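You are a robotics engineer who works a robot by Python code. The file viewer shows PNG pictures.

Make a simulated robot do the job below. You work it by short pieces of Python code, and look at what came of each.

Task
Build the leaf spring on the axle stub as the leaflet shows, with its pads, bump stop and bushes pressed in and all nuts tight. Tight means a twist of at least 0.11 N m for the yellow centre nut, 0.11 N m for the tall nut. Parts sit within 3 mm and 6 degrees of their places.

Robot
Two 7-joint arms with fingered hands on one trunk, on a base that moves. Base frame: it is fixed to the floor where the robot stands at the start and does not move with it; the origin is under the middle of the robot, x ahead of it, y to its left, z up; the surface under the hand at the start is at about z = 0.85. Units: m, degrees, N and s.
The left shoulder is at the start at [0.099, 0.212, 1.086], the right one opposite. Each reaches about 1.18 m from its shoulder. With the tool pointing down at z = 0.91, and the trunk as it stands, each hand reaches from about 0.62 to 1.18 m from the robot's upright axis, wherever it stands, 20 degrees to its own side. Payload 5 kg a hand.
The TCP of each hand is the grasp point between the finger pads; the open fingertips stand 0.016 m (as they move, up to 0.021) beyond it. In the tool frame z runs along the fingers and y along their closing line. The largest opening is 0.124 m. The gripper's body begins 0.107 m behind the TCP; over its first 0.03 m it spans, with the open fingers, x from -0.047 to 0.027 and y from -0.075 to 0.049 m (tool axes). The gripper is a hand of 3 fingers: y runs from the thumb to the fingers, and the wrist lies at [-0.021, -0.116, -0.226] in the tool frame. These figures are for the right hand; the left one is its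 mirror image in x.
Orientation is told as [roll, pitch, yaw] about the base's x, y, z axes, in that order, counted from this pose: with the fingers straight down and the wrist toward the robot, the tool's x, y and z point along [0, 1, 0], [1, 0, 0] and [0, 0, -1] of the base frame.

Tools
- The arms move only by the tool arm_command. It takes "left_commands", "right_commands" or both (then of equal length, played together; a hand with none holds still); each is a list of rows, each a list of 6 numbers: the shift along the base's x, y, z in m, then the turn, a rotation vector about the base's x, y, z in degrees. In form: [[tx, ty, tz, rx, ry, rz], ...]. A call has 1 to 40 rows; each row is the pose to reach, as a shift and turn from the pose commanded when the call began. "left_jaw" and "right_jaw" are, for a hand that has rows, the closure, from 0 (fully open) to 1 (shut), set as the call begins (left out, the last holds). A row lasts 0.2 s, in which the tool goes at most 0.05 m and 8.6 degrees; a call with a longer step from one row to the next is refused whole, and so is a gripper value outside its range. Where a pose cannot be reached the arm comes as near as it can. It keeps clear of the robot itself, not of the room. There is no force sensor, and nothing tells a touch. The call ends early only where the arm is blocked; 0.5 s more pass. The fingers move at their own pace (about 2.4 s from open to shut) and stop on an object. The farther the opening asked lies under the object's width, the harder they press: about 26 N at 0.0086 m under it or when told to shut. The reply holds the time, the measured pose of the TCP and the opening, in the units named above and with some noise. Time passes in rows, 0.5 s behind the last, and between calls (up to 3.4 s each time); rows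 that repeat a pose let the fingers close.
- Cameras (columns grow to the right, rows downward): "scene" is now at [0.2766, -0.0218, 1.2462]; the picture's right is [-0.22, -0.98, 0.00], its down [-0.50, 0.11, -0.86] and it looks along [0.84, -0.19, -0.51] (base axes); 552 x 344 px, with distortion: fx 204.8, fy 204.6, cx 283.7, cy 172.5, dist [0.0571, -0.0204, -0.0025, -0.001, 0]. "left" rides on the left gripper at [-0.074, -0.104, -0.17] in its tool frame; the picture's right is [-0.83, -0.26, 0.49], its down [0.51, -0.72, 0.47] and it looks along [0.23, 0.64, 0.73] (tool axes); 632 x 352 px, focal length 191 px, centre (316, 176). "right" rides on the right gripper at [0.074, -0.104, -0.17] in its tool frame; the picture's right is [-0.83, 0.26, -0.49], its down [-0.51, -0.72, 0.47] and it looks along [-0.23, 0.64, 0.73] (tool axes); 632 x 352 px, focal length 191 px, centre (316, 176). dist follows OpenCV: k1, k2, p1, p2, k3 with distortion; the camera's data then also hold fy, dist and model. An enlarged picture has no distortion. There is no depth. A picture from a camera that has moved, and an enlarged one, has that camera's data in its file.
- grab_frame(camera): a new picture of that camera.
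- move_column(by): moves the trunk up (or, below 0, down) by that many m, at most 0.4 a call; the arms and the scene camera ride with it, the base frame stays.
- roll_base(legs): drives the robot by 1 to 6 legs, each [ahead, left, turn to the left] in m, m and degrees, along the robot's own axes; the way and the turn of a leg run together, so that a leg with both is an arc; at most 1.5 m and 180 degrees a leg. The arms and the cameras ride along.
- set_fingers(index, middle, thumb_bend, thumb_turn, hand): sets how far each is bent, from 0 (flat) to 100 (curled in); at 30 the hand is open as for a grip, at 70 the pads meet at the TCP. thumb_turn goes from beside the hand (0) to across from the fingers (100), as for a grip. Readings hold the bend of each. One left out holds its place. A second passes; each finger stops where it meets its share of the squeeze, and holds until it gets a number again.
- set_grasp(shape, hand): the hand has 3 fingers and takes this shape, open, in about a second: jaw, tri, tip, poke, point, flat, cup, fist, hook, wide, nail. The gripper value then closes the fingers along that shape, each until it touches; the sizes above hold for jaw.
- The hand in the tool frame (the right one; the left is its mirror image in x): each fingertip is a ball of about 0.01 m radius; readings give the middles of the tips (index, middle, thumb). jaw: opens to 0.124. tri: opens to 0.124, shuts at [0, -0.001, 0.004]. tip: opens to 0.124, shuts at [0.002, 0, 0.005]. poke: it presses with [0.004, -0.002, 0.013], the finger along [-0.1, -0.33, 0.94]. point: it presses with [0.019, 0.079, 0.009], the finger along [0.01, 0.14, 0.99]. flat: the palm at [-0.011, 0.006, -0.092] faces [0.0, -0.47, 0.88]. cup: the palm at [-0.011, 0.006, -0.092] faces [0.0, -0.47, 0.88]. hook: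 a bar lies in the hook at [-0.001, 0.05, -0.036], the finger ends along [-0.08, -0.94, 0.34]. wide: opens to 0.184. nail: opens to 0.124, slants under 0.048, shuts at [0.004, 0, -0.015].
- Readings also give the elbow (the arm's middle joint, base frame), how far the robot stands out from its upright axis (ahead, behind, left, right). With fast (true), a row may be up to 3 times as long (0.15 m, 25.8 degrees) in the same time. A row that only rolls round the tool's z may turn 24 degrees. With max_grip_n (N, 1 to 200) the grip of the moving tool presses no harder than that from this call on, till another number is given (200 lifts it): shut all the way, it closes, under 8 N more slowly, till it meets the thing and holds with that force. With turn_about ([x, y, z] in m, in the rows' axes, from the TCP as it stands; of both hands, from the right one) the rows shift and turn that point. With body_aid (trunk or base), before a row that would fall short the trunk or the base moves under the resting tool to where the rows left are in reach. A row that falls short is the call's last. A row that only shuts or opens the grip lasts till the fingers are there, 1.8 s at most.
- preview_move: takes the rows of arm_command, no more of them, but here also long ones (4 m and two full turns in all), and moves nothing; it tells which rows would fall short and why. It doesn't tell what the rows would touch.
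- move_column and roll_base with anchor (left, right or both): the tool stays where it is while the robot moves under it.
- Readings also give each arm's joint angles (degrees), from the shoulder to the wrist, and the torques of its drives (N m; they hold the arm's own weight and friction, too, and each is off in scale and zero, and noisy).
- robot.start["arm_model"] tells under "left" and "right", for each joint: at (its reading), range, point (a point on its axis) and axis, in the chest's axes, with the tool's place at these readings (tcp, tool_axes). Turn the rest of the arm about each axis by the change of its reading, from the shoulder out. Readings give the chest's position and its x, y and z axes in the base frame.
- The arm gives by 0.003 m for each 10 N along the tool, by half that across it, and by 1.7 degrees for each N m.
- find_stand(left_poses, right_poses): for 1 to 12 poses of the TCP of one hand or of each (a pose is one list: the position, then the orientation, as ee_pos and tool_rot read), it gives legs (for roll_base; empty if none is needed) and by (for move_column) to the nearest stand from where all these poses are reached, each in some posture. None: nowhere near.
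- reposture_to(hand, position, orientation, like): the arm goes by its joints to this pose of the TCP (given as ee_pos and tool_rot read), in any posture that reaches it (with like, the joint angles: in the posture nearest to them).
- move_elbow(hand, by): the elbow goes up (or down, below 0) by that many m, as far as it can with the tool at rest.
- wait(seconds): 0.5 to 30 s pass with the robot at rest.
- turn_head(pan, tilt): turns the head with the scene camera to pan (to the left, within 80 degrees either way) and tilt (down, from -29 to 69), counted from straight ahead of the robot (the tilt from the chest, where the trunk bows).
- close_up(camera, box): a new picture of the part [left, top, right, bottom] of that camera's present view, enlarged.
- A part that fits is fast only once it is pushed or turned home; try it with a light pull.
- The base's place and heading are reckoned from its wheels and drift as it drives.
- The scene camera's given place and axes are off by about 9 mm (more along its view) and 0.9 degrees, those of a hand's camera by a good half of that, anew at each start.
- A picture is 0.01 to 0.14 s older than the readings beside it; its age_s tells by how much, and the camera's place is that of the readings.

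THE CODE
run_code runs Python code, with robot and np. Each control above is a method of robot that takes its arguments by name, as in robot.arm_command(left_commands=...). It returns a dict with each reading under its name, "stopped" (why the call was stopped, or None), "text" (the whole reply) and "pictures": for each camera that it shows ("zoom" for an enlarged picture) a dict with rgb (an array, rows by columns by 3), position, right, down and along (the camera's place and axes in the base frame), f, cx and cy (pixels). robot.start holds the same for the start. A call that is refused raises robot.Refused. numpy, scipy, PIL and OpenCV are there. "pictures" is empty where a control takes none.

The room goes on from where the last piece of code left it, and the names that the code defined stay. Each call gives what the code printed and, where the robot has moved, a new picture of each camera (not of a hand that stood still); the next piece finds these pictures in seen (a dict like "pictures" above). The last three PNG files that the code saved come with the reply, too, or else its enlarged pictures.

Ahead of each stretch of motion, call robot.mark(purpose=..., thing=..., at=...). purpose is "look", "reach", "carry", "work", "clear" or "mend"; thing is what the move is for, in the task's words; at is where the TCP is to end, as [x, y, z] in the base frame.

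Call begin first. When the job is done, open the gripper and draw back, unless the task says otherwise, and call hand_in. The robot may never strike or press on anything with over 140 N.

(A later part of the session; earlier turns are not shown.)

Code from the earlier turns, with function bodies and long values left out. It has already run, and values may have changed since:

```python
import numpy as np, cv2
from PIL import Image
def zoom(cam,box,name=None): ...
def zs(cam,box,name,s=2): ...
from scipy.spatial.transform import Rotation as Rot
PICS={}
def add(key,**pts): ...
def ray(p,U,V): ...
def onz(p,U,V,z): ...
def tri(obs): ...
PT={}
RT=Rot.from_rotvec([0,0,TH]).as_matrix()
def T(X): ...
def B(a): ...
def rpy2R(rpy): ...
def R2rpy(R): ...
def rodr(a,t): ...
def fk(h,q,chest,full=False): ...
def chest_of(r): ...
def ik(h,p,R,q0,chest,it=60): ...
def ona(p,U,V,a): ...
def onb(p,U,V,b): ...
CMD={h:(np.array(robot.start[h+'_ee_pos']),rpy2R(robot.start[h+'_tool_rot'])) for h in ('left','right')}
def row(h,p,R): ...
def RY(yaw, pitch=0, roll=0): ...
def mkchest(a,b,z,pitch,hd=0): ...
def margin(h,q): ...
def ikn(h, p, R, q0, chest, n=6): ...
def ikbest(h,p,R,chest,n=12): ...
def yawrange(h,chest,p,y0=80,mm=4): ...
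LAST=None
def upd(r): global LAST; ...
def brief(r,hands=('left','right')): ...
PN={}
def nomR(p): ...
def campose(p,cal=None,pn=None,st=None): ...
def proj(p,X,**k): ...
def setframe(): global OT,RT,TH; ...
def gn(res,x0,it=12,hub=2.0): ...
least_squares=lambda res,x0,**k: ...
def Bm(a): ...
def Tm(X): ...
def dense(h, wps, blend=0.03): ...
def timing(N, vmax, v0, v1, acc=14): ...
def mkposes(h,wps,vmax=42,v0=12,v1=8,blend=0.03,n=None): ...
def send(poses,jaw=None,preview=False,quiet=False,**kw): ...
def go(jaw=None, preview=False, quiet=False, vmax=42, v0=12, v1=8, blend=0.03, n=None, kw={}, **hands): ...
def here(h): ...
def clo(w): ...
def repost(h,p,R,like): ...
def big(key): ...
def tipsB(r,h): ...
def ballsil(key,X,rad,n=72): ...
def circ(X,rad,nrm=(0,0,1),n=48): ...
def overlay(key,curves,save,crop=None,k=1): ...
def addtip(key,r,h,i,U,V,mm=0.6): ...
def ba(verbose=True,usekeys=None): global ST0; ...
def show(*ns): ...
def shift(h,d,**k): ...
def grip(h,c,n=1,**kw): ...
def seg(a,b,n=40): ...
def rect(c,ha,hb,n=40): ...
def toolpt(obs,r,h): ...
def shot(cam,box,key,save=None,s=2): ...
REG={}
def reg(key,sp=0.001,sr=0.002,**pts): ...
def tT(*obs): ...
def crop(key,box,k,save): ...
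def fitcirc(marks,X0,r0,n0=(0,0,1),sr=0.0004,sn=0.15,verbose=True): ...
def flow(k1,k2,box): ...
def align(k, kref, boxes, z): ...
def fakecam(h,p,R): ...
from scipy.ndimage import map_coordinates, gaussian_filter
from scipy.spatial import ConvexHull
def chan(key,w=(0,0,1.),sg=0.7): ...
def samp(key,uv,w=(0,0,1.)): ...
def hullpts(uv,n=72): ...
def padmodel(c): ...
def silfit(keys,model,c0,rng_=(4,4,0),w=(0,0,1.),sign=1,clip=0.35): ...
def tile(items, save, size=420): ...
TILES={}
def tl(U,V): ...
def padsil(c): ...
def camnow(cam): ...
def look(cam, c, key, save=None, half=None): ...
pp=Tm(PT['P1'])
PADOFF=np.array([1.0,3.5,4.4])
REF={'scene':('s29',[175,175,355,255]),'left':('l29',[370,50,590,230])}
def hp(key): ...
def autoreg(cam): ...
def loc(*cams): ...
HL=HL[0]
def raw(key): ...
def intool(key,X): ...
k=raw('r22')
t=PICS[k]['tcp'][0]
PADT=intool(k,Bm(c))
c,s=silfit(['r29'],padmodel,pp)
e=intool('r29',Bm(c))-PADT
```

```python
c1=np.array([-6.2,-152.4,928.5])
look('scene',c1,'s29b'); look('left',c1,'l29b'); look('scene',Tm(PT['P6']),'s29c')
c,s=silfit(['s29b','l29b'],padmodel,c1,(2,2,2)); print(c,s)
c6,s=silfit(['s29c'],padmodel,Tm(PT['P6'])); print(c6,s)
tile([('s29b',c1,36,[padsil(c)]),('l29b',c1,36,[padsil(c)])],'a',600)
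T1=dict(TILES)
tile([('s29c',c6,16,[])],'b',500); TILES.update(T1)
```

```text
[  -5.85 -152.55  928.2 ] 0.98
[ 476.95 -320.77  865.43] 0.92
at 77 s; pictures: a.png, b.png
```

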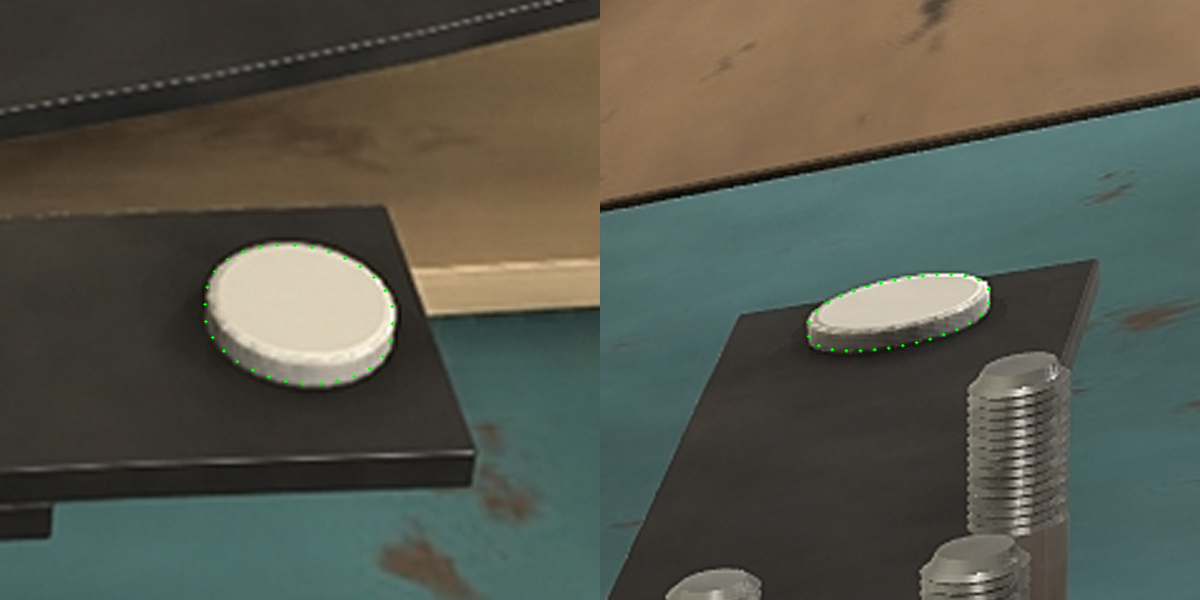

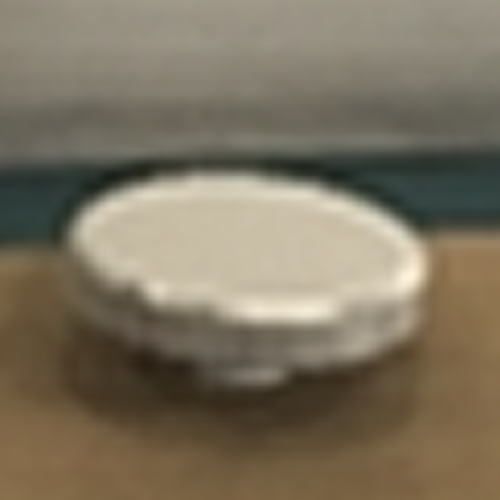

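```python
print('corners',tT(tl(386,205),tl(738,315)),tT(tl(475,451),tl(1096,261)))
def pickpad(pp,key):
    look('right',pp,key,half=45); c,s=silfit([key],padmodel,pp); e=intool(key,Bm(c))-PADT; print('pad',c,s,'err in tool',e)
    assert s>0.3 and np.abs(e[:2]).max()<4
    p,R=here('right'); d=(R@[e[0],e[1],0])@RT; tz=pp[2]-PADOFF[2]-p[2]
    go(right=[(p+d+[0,0,tz*.5],R),(p+d+[0,0,tz],R)],vmax=8,v0=6,v1=2.5,blend=.002,quiet=True)
    r=grip('right',1.0,max_grip_n=5,quiet=True); print('width',r['right_gripper_width'],Tm(r['right_ee_pos']).round(1))
    return r
r=pickpad(pp,'r29')
robot.mark(purpose='carry',thing='pad',at=list(Bm(HL)))
r=shift('right',[0,0,24],vmax=8,v0=4,v1=8)
shot('right',[290,170,365,245],'r30'); t=Tm(r['right_ee_pos'])+PADOFF*[0,.5,1]; tile([('r30',t,22,[])],'a')
```

```text
corners (array([  16. , -169.4,  923.7]), [0.02, 0.02]) (array([ -28.3, -167.5,  923.8]), [0.07, 0.07])
pad [ 316.77 -151.95  865.25] 0.56 err in tool [-0.3713  1.3919 25.1488]
width 0.0132 [ 316.3 -152.8  861.9]
clock 80.4 stopped None
right T [ 313.7 -153.8  883.4] rpy [-0.1  0.2 -0.2] w 0.012 nail bend [73.0, 99.0, 50.0, 100.0] 
   tips [[0.0065, 0.0158, -0.0141], [-0.013, -0.0044, -0.068], [0.0031, -0.0177, -0.0153]] 
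   q [119.8, 32.0, -77.3, 78.7, 56.2, -72.3, 47.5] tau [45.59, 1.16, 16.58, 1.07, -0.56, 0.84, 0.01] elbow [-0.134 -0.456  1.052]
at 80 s; pictures: scene, right, a.png
```

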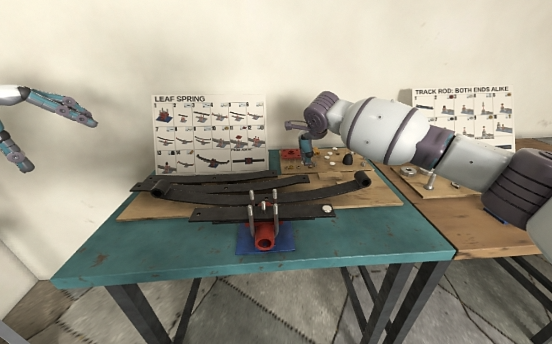

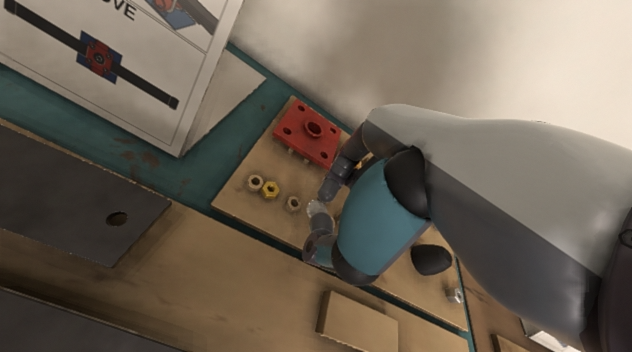

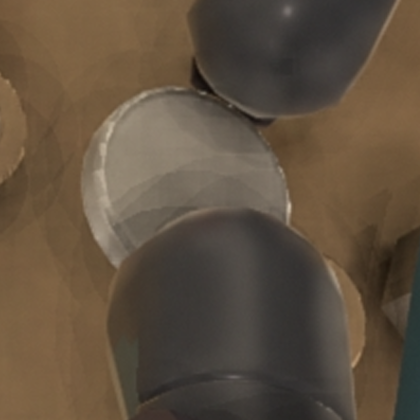

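```python
t=HL+[0,0,15]-[0.5,4.0,4.6]; R=RY(0); p=here('right')[0]
r=go(right=[([p[0]-25,p[1],975],R),([120,t[1]-30,1000],R),([t[0],t[1],975],R),(t,R)],vmax=38,v0=10,v1=4,blend=0.025)
def seepad(H,tag,dz=15):
    loc('scene','left'); c=H+[0,0,dz]
    look('scene',c,'s'+tag); look('left',c,'l'+tag); look('right',c,'r'+tag,half=36)
    c,s=silfit(['s'+tag,'l'+tag],padmodel,c,(4,4,3)); print('pad',c,s,'minus hole',(c-H).round(1))
    tile([(k+tag,(c+H)/2,26,[padsil(c),circ(Bm(H),.0044,n=12)]) for k in 'slr'],'a'); return c
c=seepad(HL,'31')
```

```text
clock 84.6 stopped None
right T [  5.9 151.9 933.3] rpy [-0.1  0.2 -0.2] w 0.0 nail bend [76.0, 100.0, 54.0, 100.0] 
   tips [[0.0072, 0.0062, -0.0141], [-0.0121, -0.0027, -0.0696], [0.0035, -0.0105, -0.0166]] 
   q [128.3, 13.1, -83.3, 111.7, 57.6, -100.0, 93.1] tau [37.46, 0.43, 17.39, -1.1, -1.18, 0.0, 0.16] elbow [-0.084 -0.307  1.11 ]
autoreg [('scene', 62), ('left', 132)]
pad [  9.9  152.   940.85] 0.12 minus hole [ 4.6 -2.3 17.1]
at 85 s; pictures: scene, right, a.png
```

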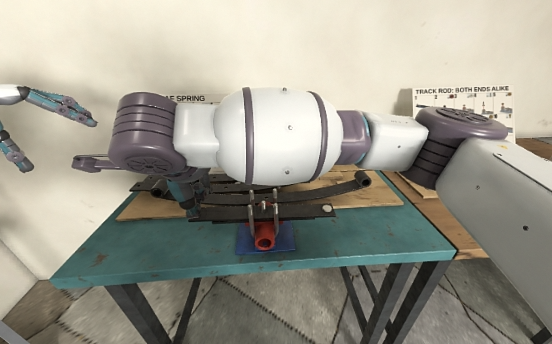

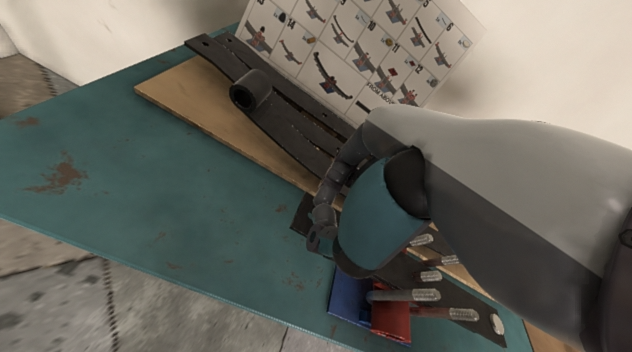

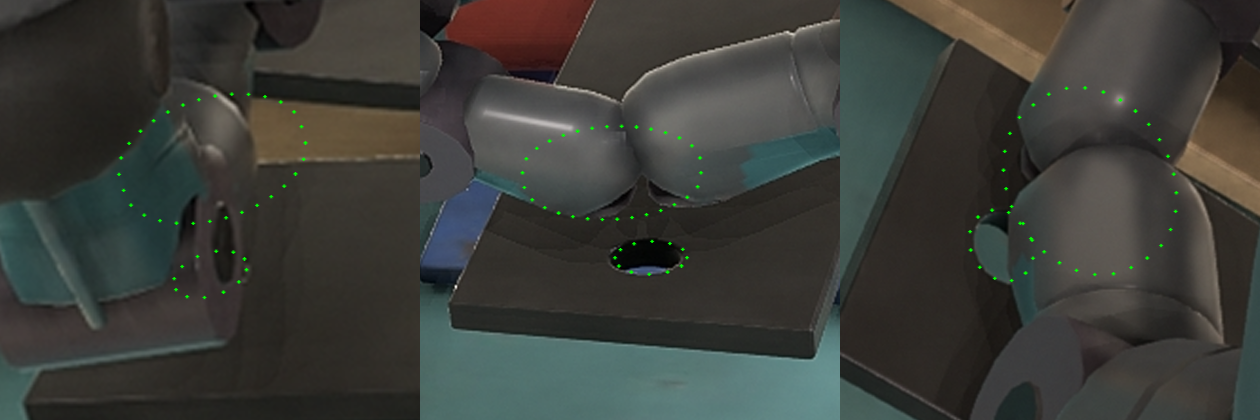

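```python
shot('left',[330,70,570,270],'l31w','a'); shot('scene',[110,165,410,270],'s31w','b'); shot('right',[120,0,420,230],'r31w','c')
```

```text
at 85 s; pictures: a.png, b.png, c.png
```

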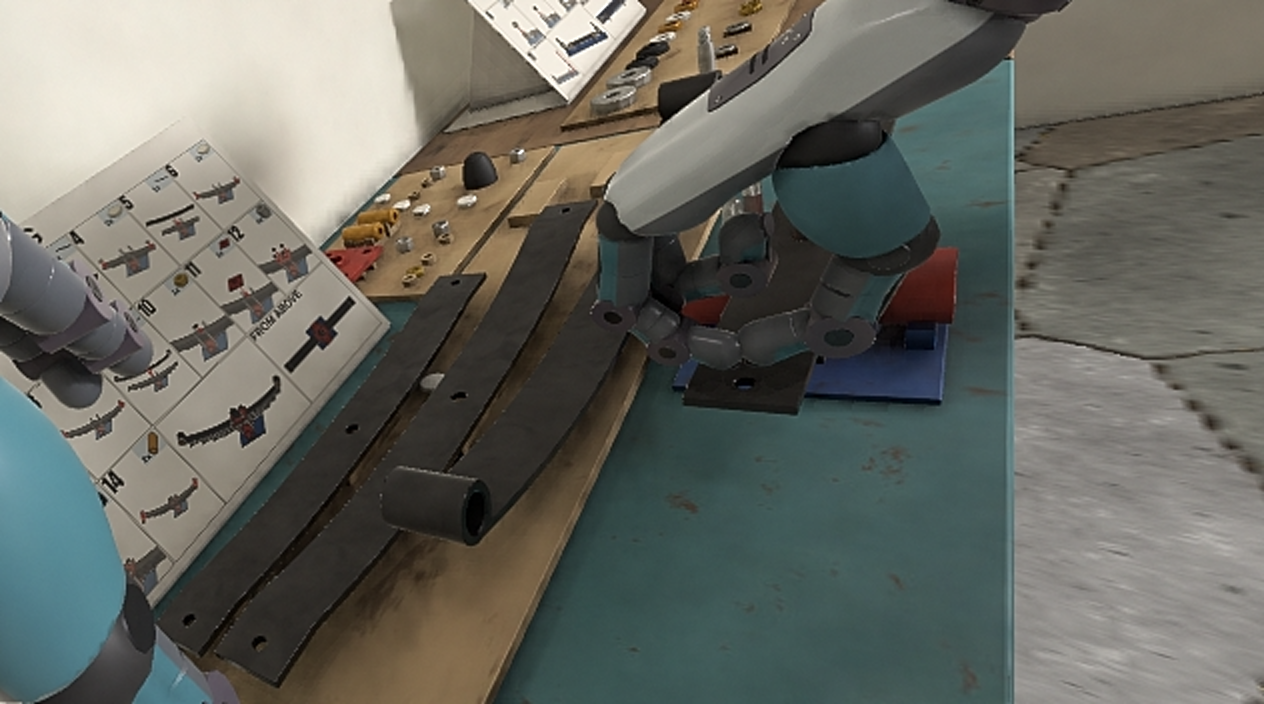

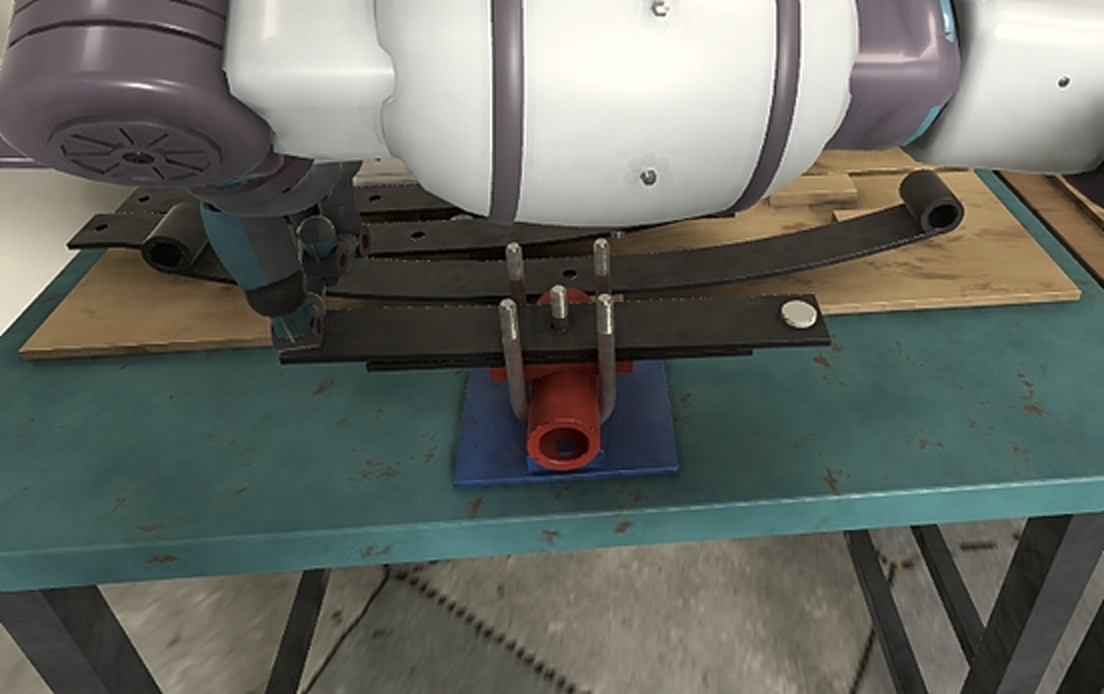

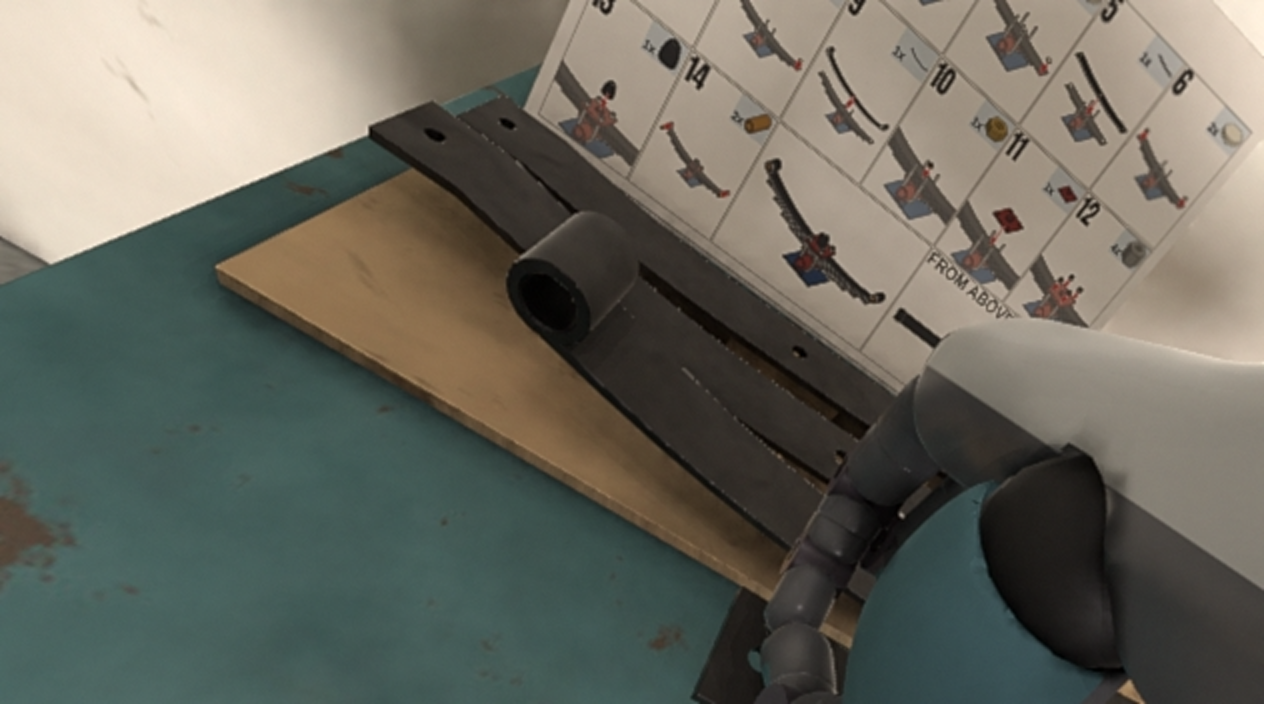

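```python
x=tT(('l31w',432,381),('s31w',460,218)); print(x)
look('left',x[0],'l31p','a'); look('scene',x[0],'s31p','b')
```

```text
(array([214.7,  96.2, 867.2]), [0.51, 0.51])
at 85 s; pictures: a.png, b.png
```

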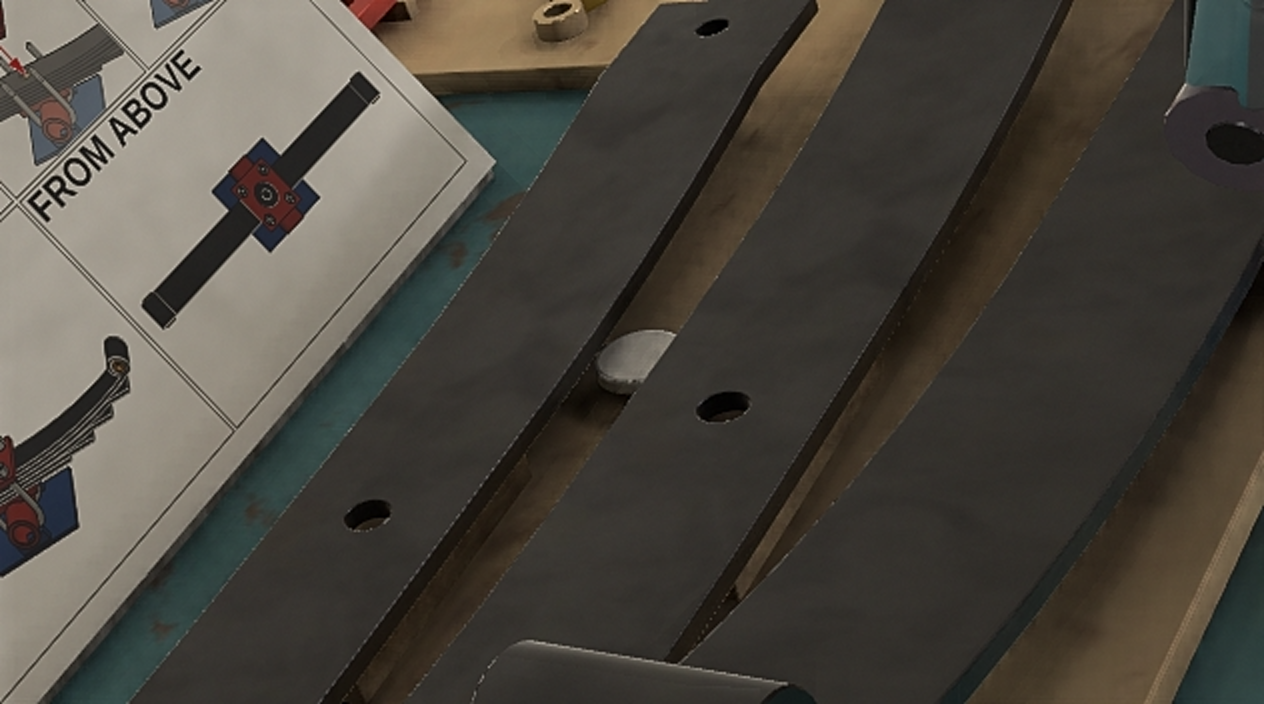

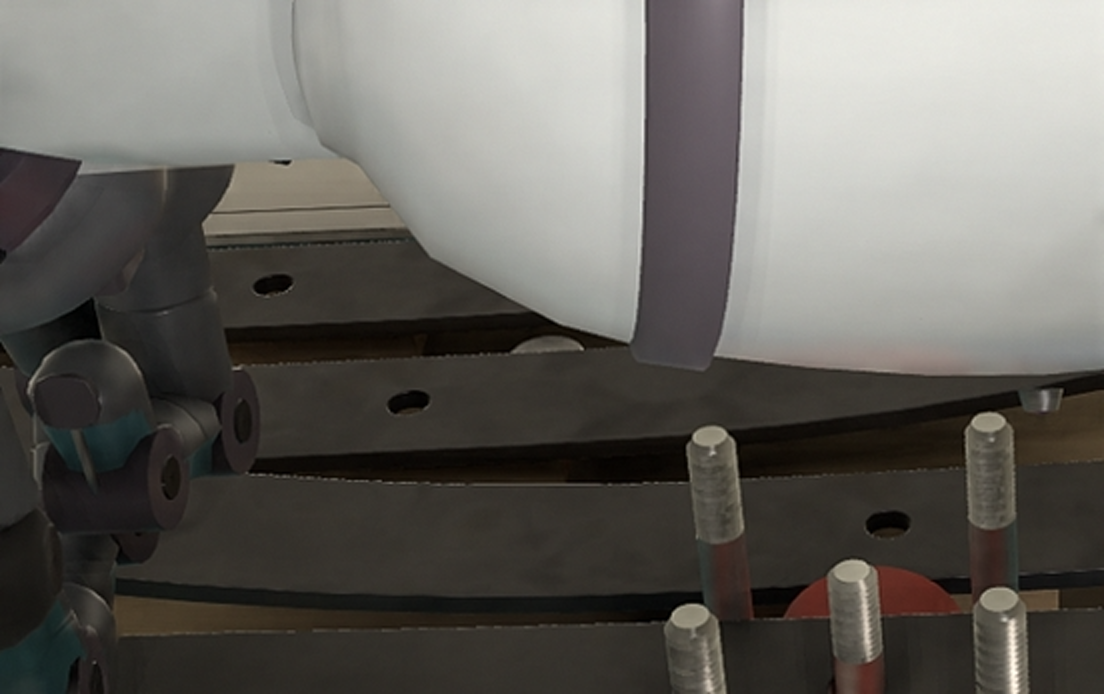

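```python
a=big('r22')[170:520,400:800]; b=big('r30')[170:520,400:800]
im=np.hstack([a,b]); im=cv2.resize(im,None,fx=1.5,fy=1.5,interpolation=cv2.INTER_CUBIC); im=(255*(im/255.)**0.7).astype(np.uint8); Image.fromarray(im).save('a.png')
for k in ('r22','r30'):
    kk=raw(k); t=PICS[kk]['tcp'][0]; c,s=silfit([kk],padmodel,Tm(t)+[0,2,4.4],(4,4,0)); print(k,intool(kk,Bm(c)),s,PICS[k]['tips'])
```

```text
r22 [ 1.7862  0.1892 -4.4066] 0.35 [[ 0.0048  0.0157 -0.0145]
 [-0.0134 -0.0038 -0.0683]
 [ 0.0029 -0.0195 -0.016 ]]
r30 [ 4.1966  1.4162 -4.4123] 0.43 [[ 0.0065  0.0158 -0.0141]
 [-0.013  -0.0044 -0.068 ]
 [ 0.0031 -0.0177 -0.0153]]
at 85 s; pictures: a.png
```

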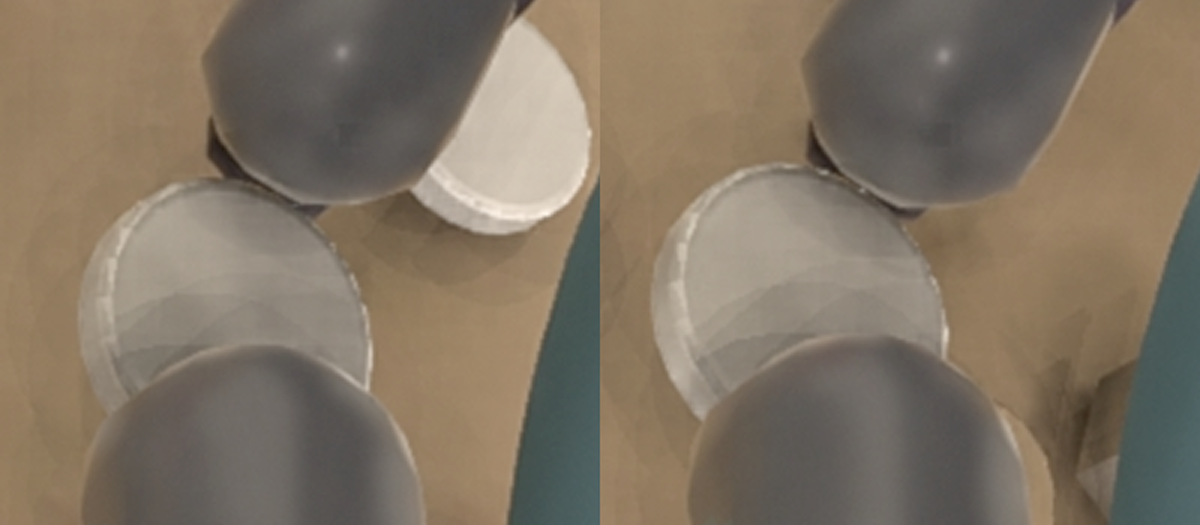

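```python
pp=Tm(PT['P3']); PADT=np.array([0.3,0.3,-4.4]); PADOFF=np.array([0.0,2.0,4.9])
robot.mark(purpose='mend',thing='pad: fetch another after one slipped',at=list(Bm(pp-PADOFF)))
p,R=here('right')
r=go(right=[([p[0]+5,p[1],985],R),([120,60,1000],R),(pp-PADOFF+[-20,10,90],R),(pp-PADOFF+[0,0,55],R),(pp-PADOFF+[0,0,16],R)],jaw={'right':clo(20)},blend=0.025)
def padtool(key,z=None):
    shot('right',[285,170,365,250],key); t=PICS[key]['tcp'][0]; g=Tm(t)+(PICS[key]['tcp'][1]@[1.5,0,-4.6])@RT
    c,s=silfit([key],padmodel,g,(4,4,0)); e=intool(key,Bm(c)); print(key,'pad in tool',e.round(2),s,'width',LAST['right_gripper_width']); return c
def pickpad(pp,key,f=3):
    look('right',pp,key,half=45); c,s=silfit([key],padmodel,pp); e=intool(key,Bm(c))-PADT; print('pad',c,s,'err in tool',e)
    assert s>0.3 and np.abs(e[:2]).max()<4
    p,R=here('right'); d=(R@[e[0],e[1],0])@RT; tz=pp[2]-PADOFF[2]-p[2]
    go(right=[(p+d+[0,0,tz*.5],R),(p+d+[0,0,tz],R)],vmax=6,v0=5,v1=2.5,blend=.002,quiet=True)
    c0=padtool(key+'a')
    r=grip('right',1.0,max_grip_n=f,quiet=True)
    c1=padtool(key+'b')
    robot.mark(purpose='carry',thing='pad',at=list(Bm(DEST)))
    r=shift('right',[0,0,8],vmax=4,v0=4,v1=4,quiet=True)
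    c2=padtool(key+'c')
    tile([(key+k,c_,20,[padsil(c_)]) for k,c_ in zip('abc',(c0,c1,c2))],'a')
DEST=HL; pickpad(pp,'r32')
```

```text
clock 88.9 stopped None
right T [ 334.7 -269.7  875.2] rpy [ 0.   0.  -0.2] w 0.0198 nail bend [72.0, 93.0, 50.0, 100.0] 
   tips [[0.0046, 0.0203, -0.0145], [-0.0115, -0.005, -0.0583], [0.003, -0.0212, -0.0179]] 
   q [121.1, 39.0, -79.2, 74.7, 62.2, -66.0, 37.9] tau [43.84, 0.21, 15.54, 0.09, -0.57, 1.01, 0.13] elbow [-0.163 -0.508  1.06 ]
pad [ 336.74 -268.6   865.45] 0.53 err in tool [ 0.7997  1.7119 14.15  ]
r32a pad in tool [-2.4  -1.04 -4.6 ] 0.41 width 0.0198
r32b pad in tool [-0.4   0.05 -4.6 ] 0.23 width 0.008
r32c pad in tool [ 1.74 -3.2  -4.6 ] 0.13 width 0.0013
at 92 s; pictures: scene, right, a.png
```

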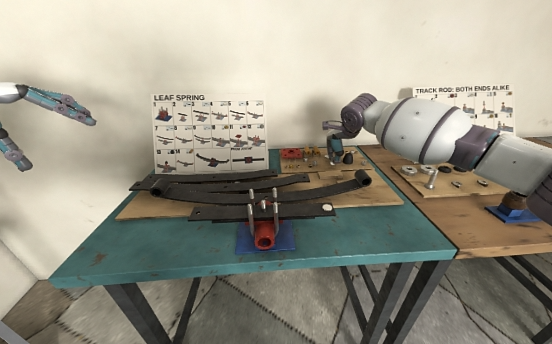

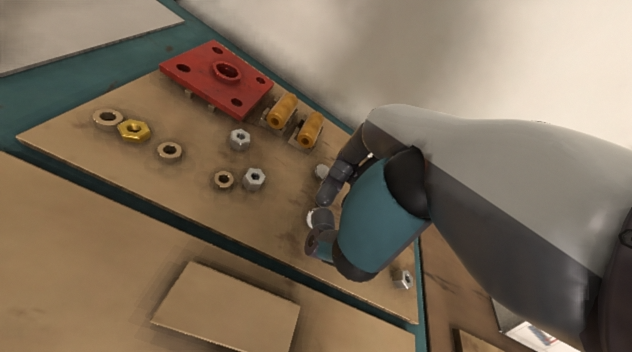

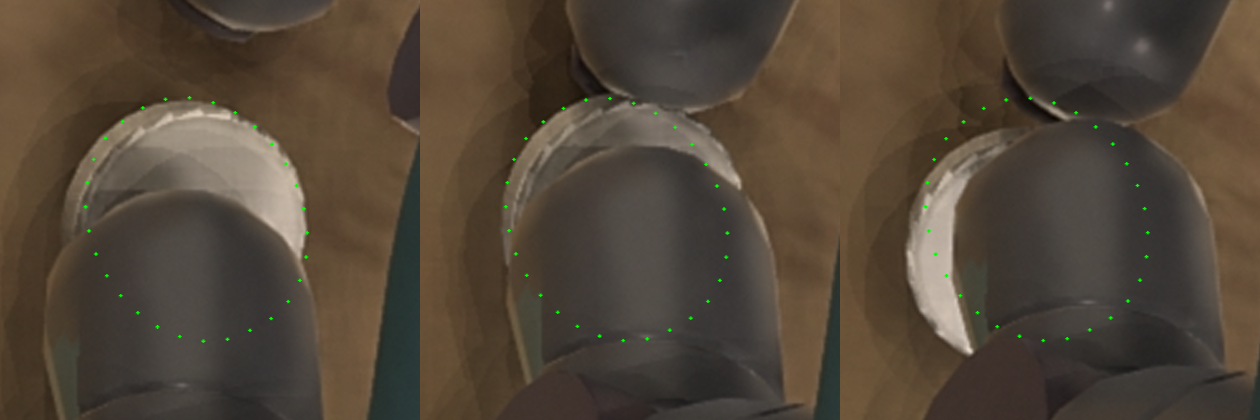

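```python
loc('scene','left'); look('scene',pp,'s33'); look('left',pp,'l33'); 
ims=[]
for k in ('r21','r32','r32a'):
    kk=raw(k); t,R=PICS[kk]['tcp']; tile([(kk,Tm(t)+[0,0,6],27,[circ(t+R@[.0003,.0003,-.0049],.0101,n=24)])],'a'); ims.append(np.array(Image.open('a.png'))); print(k,Tm(t))
Image.fromarray(np.hstack(ims)).save('a.png')
tile([('s33',pp,30,[padsil(pp)]),('l33',pp,30,[padsil(pp)])],'b',600)
```

```text
autoreg [('scene', 99), ('left', 171)]
r21 [ 340.4742 -235.3817  863.4   ]
r32 [ 334.7244 -269.6929  875.2   ]
r32a [ 337.8241 -269.5828  859.5   ]
at 92 s; pictures: a.png, b.png
```

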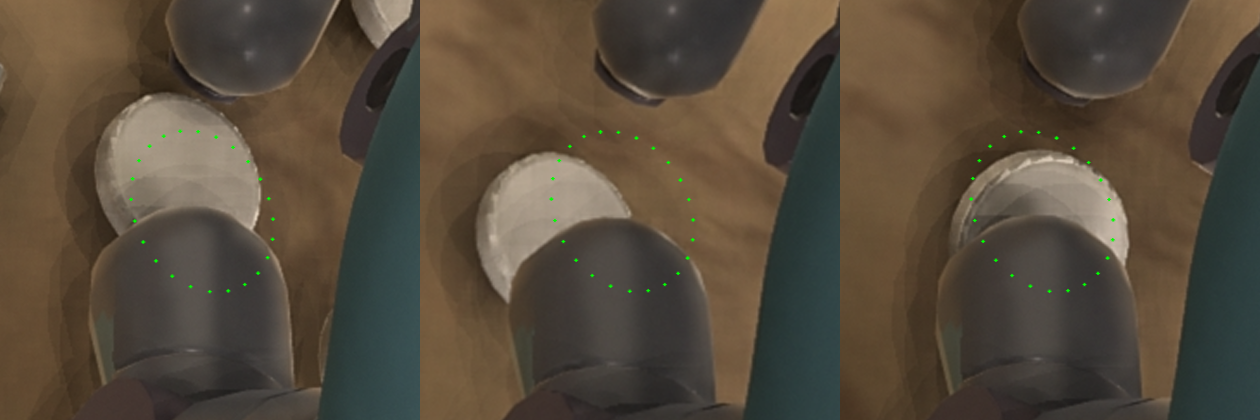

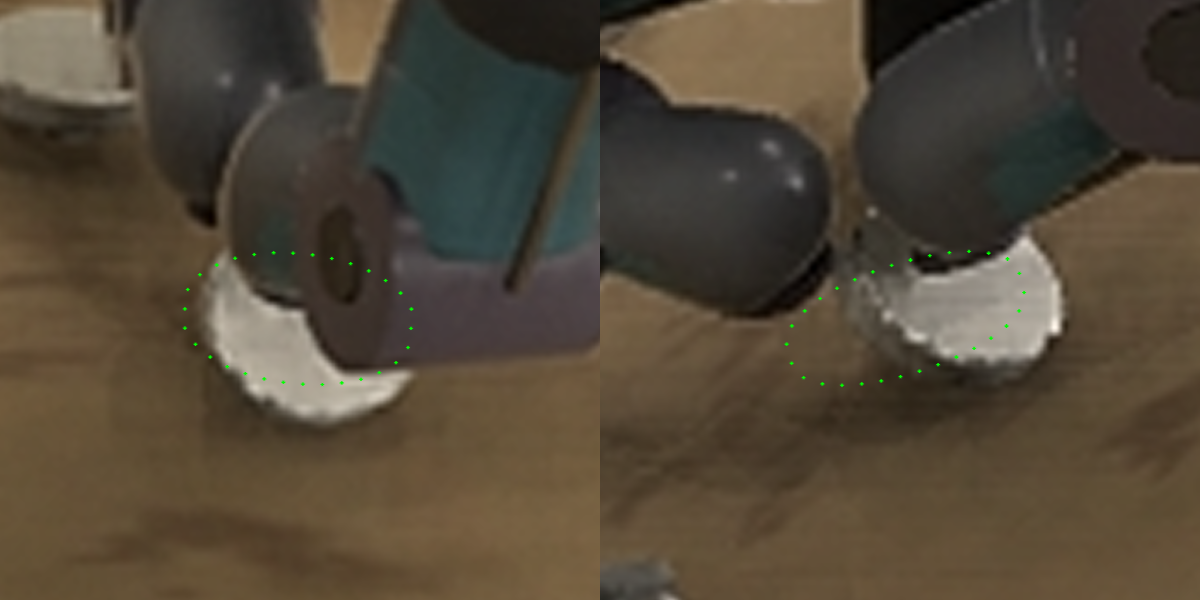

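```python
def tm(*pts):
    M={}
    for uv in pts:
        k,U,V=tl(*uv); M.setdefault(k,[]).append((U,V))
    return M
ct,nt=fitcirc(tm((887,320),(920,348),(980,362),(1040,352),(1061,310),(1050,260),(1030,235),(225,255),(207,310),(228,365),(270,403),(325,419),(380,403),(408,375)),pp+[-4,0,0],10.2,n0=(-.5,0.1,.86),sn=0.4)
print('tilt',np.degrees(np.arccos(nt[2])),'index nail',tT(tl(205,218),tl(812,285)),'thumb nail',tT(tl(285,305),tl(935,266)))
LM={'r14':['HFL','HBL','HFR','HBR','Y','N1','R1','R2','R3'],'r3_tray':['HFL','HBL','HFR','HBR','Y','N1','N2','R1','R2','R3','R4','P4','P5','P6'],'r2_tray':['N4','R4','R5','N2','N1','P4','P5','P6'],'r20':['N1','N2','R3']}
GONE=set()
def gray(key): return np.log(cv2.cvtColor(PICS[key]['rgb'],cv2.COLOR_RGB2GRAY).astype(np.float32)+15)
def match(key,ref,X,hw=8,sr=4.0,res=0.25):
    g=np.arange(-(hw+sr),hw+sr+1e-6,res); A,Bb=np.meshgrid(g,g,indexing='ij'); P=X+np.stack([A,Bb,0*A],-1)@RT.T/1000
    ims=[]
    for k in (key,ref):
        uv=proj(k,P)/PICS[k]['s']-.5; H,W=PICS[k]['rgb'].shape[:2]
        m=int(sr/res); q=uv[m:-m,m:-m]
        if q.min()<0 or q[...,0].max()>W-1 or q[...,1].max()>H-1: return None
        ims.append(cv2.remap(gray(k),uv[...,0].astype(np.float32),uv[...,1].astype(np.float32),cv2.INTER_CUBIC,borderMode=cv2.BORDER_REPLICATE))
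    M=cv2.matchTemplate(ims[0],ims[1][m:-m,m:-m],cv2.TM_CCOEFF_NORMED); i,j=np.unravel_index(M.argmax(),M.shape)
    if min(i,j)==0 or max(i,j)==M.shape[0]-1: return None
    sub=lambda a,b,c: 0.5*(a-c)/(a-2*b+c)
    d=np.array([i-m+sub(*M[i-1:i+2,j]),j-m+sub(*M[i,j-1:j+2]),0])*res
    return proj(key,X+RT@d/1000),M[i,j]
def reghand(key=None,h='right',thr=0.75):
    if key is None: key='w%s%.1f'%(h,LAST['clock']); shot(h,[90,40,440,330] if h=='right' else [192,40,542,330],key)
    best={}
    for ref,L in LM.items():
        if PICS[ref]['pose'] not in PN: continue
        for n in L:
            if n in GONE: continue
            m=match(key,ref,PT[n],hw=5.5 if n[0] in 'HRNYU' else 12 if n[0]=='P' else 8)
            if m and m[1]>thr and m[1]>best.get(n,(0,0))[1]: best[n]=m
    if len(best)<2: print('reghand: too few',list(best)); return None
    REG.pop(PICS[key]['pose'],None); p=PICS[key]
    res=lambda x: np.concatenate([((proj(key,np.array([PT[n] for n in best]),pn=x)-np.array([m[0] for m in best.values()]))/0.8).ravel(),x/([.001]*3+[.002]*3)])
    s=gn(res,np.zeros(6),5,hub=1.0); PN[p['pose']]=x=s.x
    t,R=p['tcp']; tt=t+x[:3]+np.cross(x[3:],t-p['position'])
    print('hand reg',len(best),'pts, res',np.round(np.abs(s.fun[:-6]).max()*.8,1),'true TCP',Tm(tt).round(1),'read',Tm(t).round(1),'cmd',here(h)[0].round(1)); return Tm(tt)
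reghand()
```

```text
circle [ 328.9 -269.1  867.1] r 10.6 normal [-0.724  0.155  0.673] max res mm 0.68
tilt 47.73288081605211 index nail (array([ 338.5, -259.7,  872.7]), [0.37, 0.37]) thumb nail (array([ 328.7, -265.5,  869.3]), [0.78, 0.78])
hand reg 11 pts, res 0.9 true TCP [ 335.8 -271.   866.6] read [ 336.7 -270.2  867.5] cmd [ 336.7 -270.3  868.5]
at 92 s; pictures: 263_zoom.png
```

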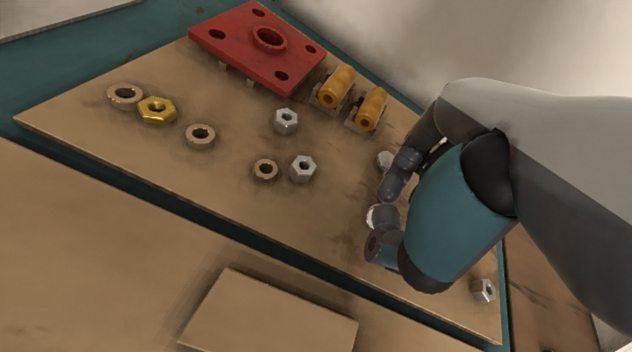

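```python
robot.mark(purpose='mend',thing='pad: let it settle on its peg',at=list(CMD['right'][0]+[0,0,.004]))
r=shift('right',[-1,0,4],jaw={'right':clo(30)},n=5,quiet=True)
loc('scene','left'); tt=reghand(); look('scene',pp,'s34'); look('left',pp,'l34'); look('right',pp,'r34')
tile([(k,pp,28,[padsil(pp)]) for k in ('s34','l34','r34')],'a')
```

```text
autoreg [('scene', 100), ('left', 178)]
hand reg 11 pts, res 1.0 true TCP [ 334.9 -270.3  870.7] read [ 335.7 -271.5  871.3] cmd [ 335.7 -270.3  872.5]
at 94 s; pictures: scene, right, a.png
```

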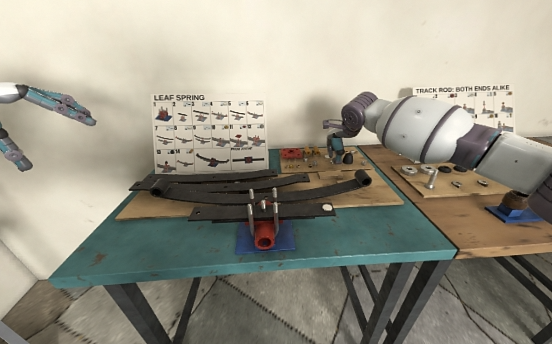

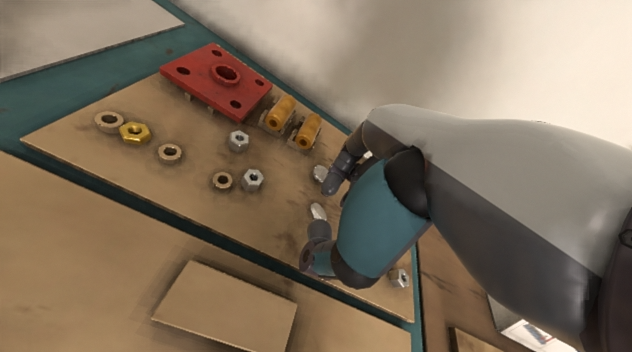

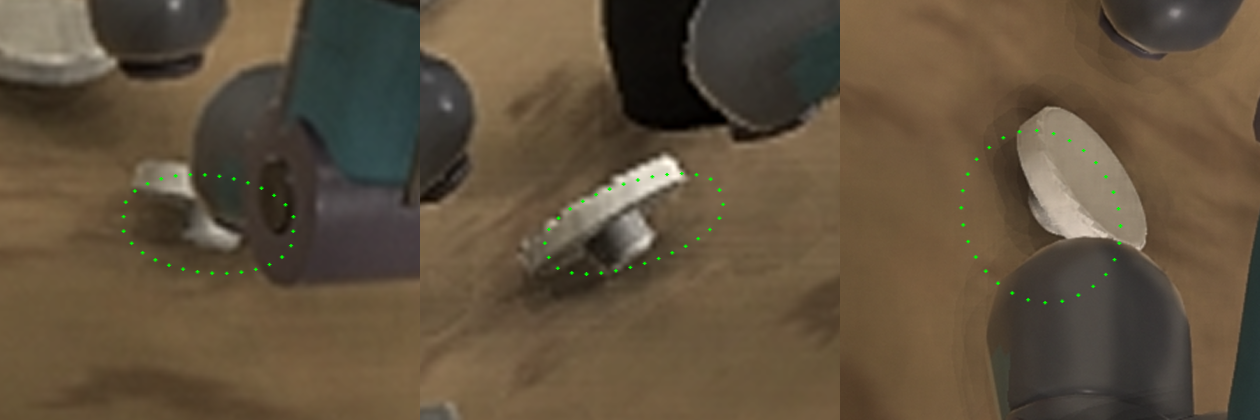

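```python
ct,nt=fitcirc(tm((1050,107),(1075,115),(1105,145),(1130,185),(1146,230),(1142,249),(1115,235),(1085,205),(1060,165),(1048,130),(560,212),(600,187),(640,166),(670,154),(137,162),(160,158),(185,163)),pp+[3,-3,0],10.4,n0=(.4,-.35,.85),sn=0.4)
print('tilt',np.degrees(np.arccos(nt[2])),'towards',np.degrees(np.arctan2(nt[1],nt[0])))
print('peg end',tT(tl(630,250),tl(213,240)))
def pad3(c,n,L=8.3,t=3.6):
    nb=RT@n; return [circ(Bm(c),.0102,nb,24),circ(Bm(c-n*t),.0108,nb,24),circ(Bm(c-n*L),.0035,nb,10)]
tile([(k,ct,18,pad3(ct,nt)) for k in ('s34','l34','r34')],'a')
print(Tm(tipsB(LAST,'right')))
```

```text
circle [ 334.  -270.6  870.4] r 11.6 normal [ 0.3   -0.21   0.931] max res mm 5.09
tilt 21.477174549468064 towards -35.01167615023059
peg end (array([ 337.3, -270.8,  859.3]), [0.31, 0.31])
[[ 361.0957 -268.0448  885.1   ]
 [ 331.3419 -283.9444  927.7   ]
 [ 309.4947 -268.2706  888.6   ]]
at 94 s; pictures: a.png
```

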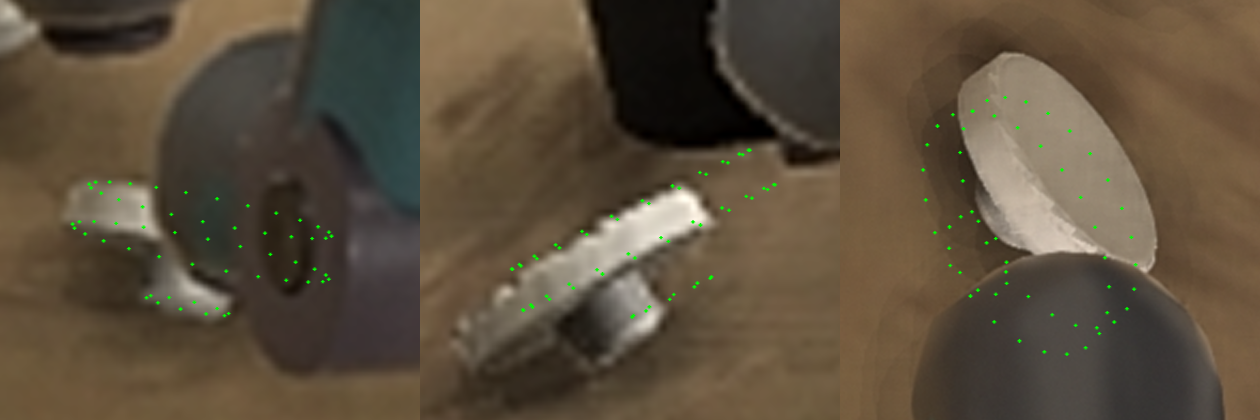

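```python
ct=tT(tl(570,256),tl(1072,162)); pe=tT(tl(632,340),tl(200,300)); print(ct,pe)
ct=ct[0]; nt=ct-pe[0]; print(np.linalg.norm(nt)); 
c2,n2=fitcirc({'r34':tm((1003,53),(1030,58),(1075,90),(1120,150),(1150,215),(1155,258),(1140,268),(1090,235),(1040,180),(1005,120),(995,80))['r34']},ct,10.3,n0=nt/np.linalg.norm(nt),sr=0.00005,sn=0.5)
nt=n2; print('tilt',np.degrees(np.arccos(nt[2])),'towards',np.degrees(np.arctan2(nt[1],nt[0])))
tile([(k,ct,18,pad3(ct,nt)) for k in ('s34','l34','r34')],'a')
```

```text
(array([ 341.5, -273.1,  866. ]), [0.17, 0.17]) (array([ 337.7, -272. ,  858.8]), [0.92, 0.92])
8.215229759416397
circle [ 337.7 -270.2  873.5] r 10.3 normal [ 0.491 -0.272  0.827] max res mm 0.18
tilt 34.16063402858618 towards -28.933438791379935
at 94 s; pictures: a.png
```

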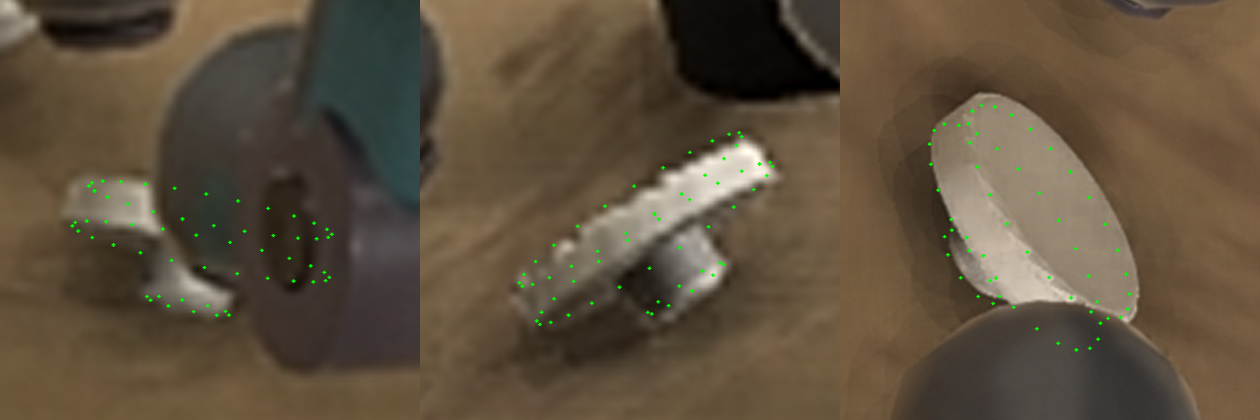

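```python
p,R=here('right'); err=tt-p
g=lambda a,b,z: np.array([a,b,z])-err
robot.mark(purpose='mend',thing='pad: stand it up',at=list(Bm([354.4,-273,865])))
r=go(right=[(g(340,-271,875),R),(g(354.4,-273,874),R),(g(354.4,-273,864.5),R)],vmax=5,v0=4,v1=1.2,blend=.002,quiet=True)
loc('scene','left'); tt=reghand(); pp=np.array([336.8,-270.5,865.4]); look('scene',pp,'s35'); look('left',pp,'l35'); look('right',pp,'r35')
tile([(k,pp,28,[padsil(pp)]) for k in ('s35','l35','r35')],'a')
```

```text
autoreg [('scene', 99), ('left', 179)]
hand reg 11 pts, res 2.3 true TCP [ 354.9 -273.4  865.1] read [ 356.6 -273.4  866.1] cmd [ 355.3 -273.   866.4]
at 96 s; pictures: scene, right, a.png
```

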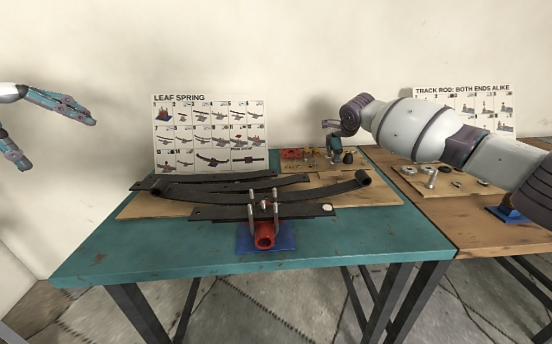

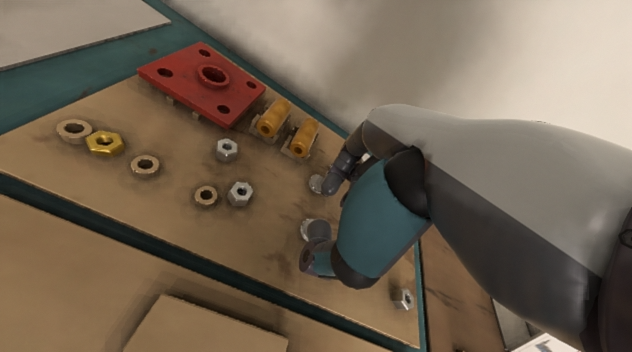

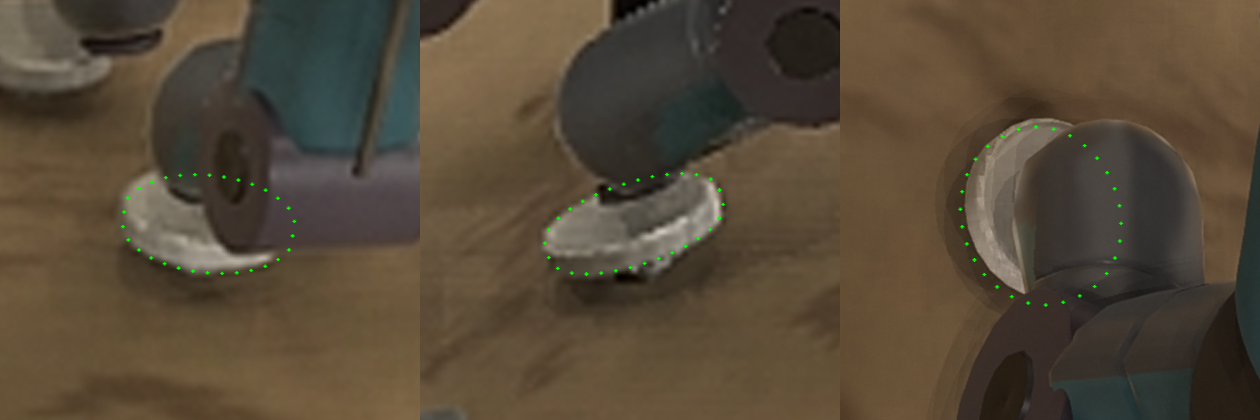

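```python
pp,s=silfit(['s35','l35','r35'],padmodel,pp,(2,2,0)); print(pp,s)
PADT=np.array([1.0,1.2,-5.3])
def tcp_for(c,R,T_=None): return np.array(c,float)-(R@(PADT if T_ is None else T_))@RT
p,R=here('right'); err=tt-p; t=tcp_for(pp,R)-err
robot.mark(purpose='reach',thing='pad',at=list(Bm(t)))
r=go(right=[(p+[-4,0,4],R),(t+[0,0,9],R),(t,R)],jaw={'right':clo(26)},vmax=6,v0=4,v1=2,blend=.002,quiet=True)
def padcheck(pp,key):
    tt=reghand(); look('right',pp,key,half=36); c,s=silfit([key],padmodel,pp,(3,3,0)); R=here('right')[1]
    e=tcp_for(c,R)-tt; print('pad',c,s,'hand should move',e.round(1)); return c,e
c,e=padcheck(pp,'r36'); loc('left'); look('left',pp,'l36'); tile([(k,pp,24,[padsil(c)]) for k in ('l36','r36')],'a')
```

```text
[ 337.75 -270.55  865.4 ] 0.53
hand reg 11 pts, res 0.9 true TCP [ 336.  -270.9  860.4] read [ 336.7 -272.1  861.7] cmd [ 336.9 -271.1  861.3]
pad [ 338.15 -271.05  865.4 ] 0.58 hand should move [ 1.  -1.2 -0.3]
autoreg [('left', 176)]
at 98 s; pictures: scene, right, a.png
```

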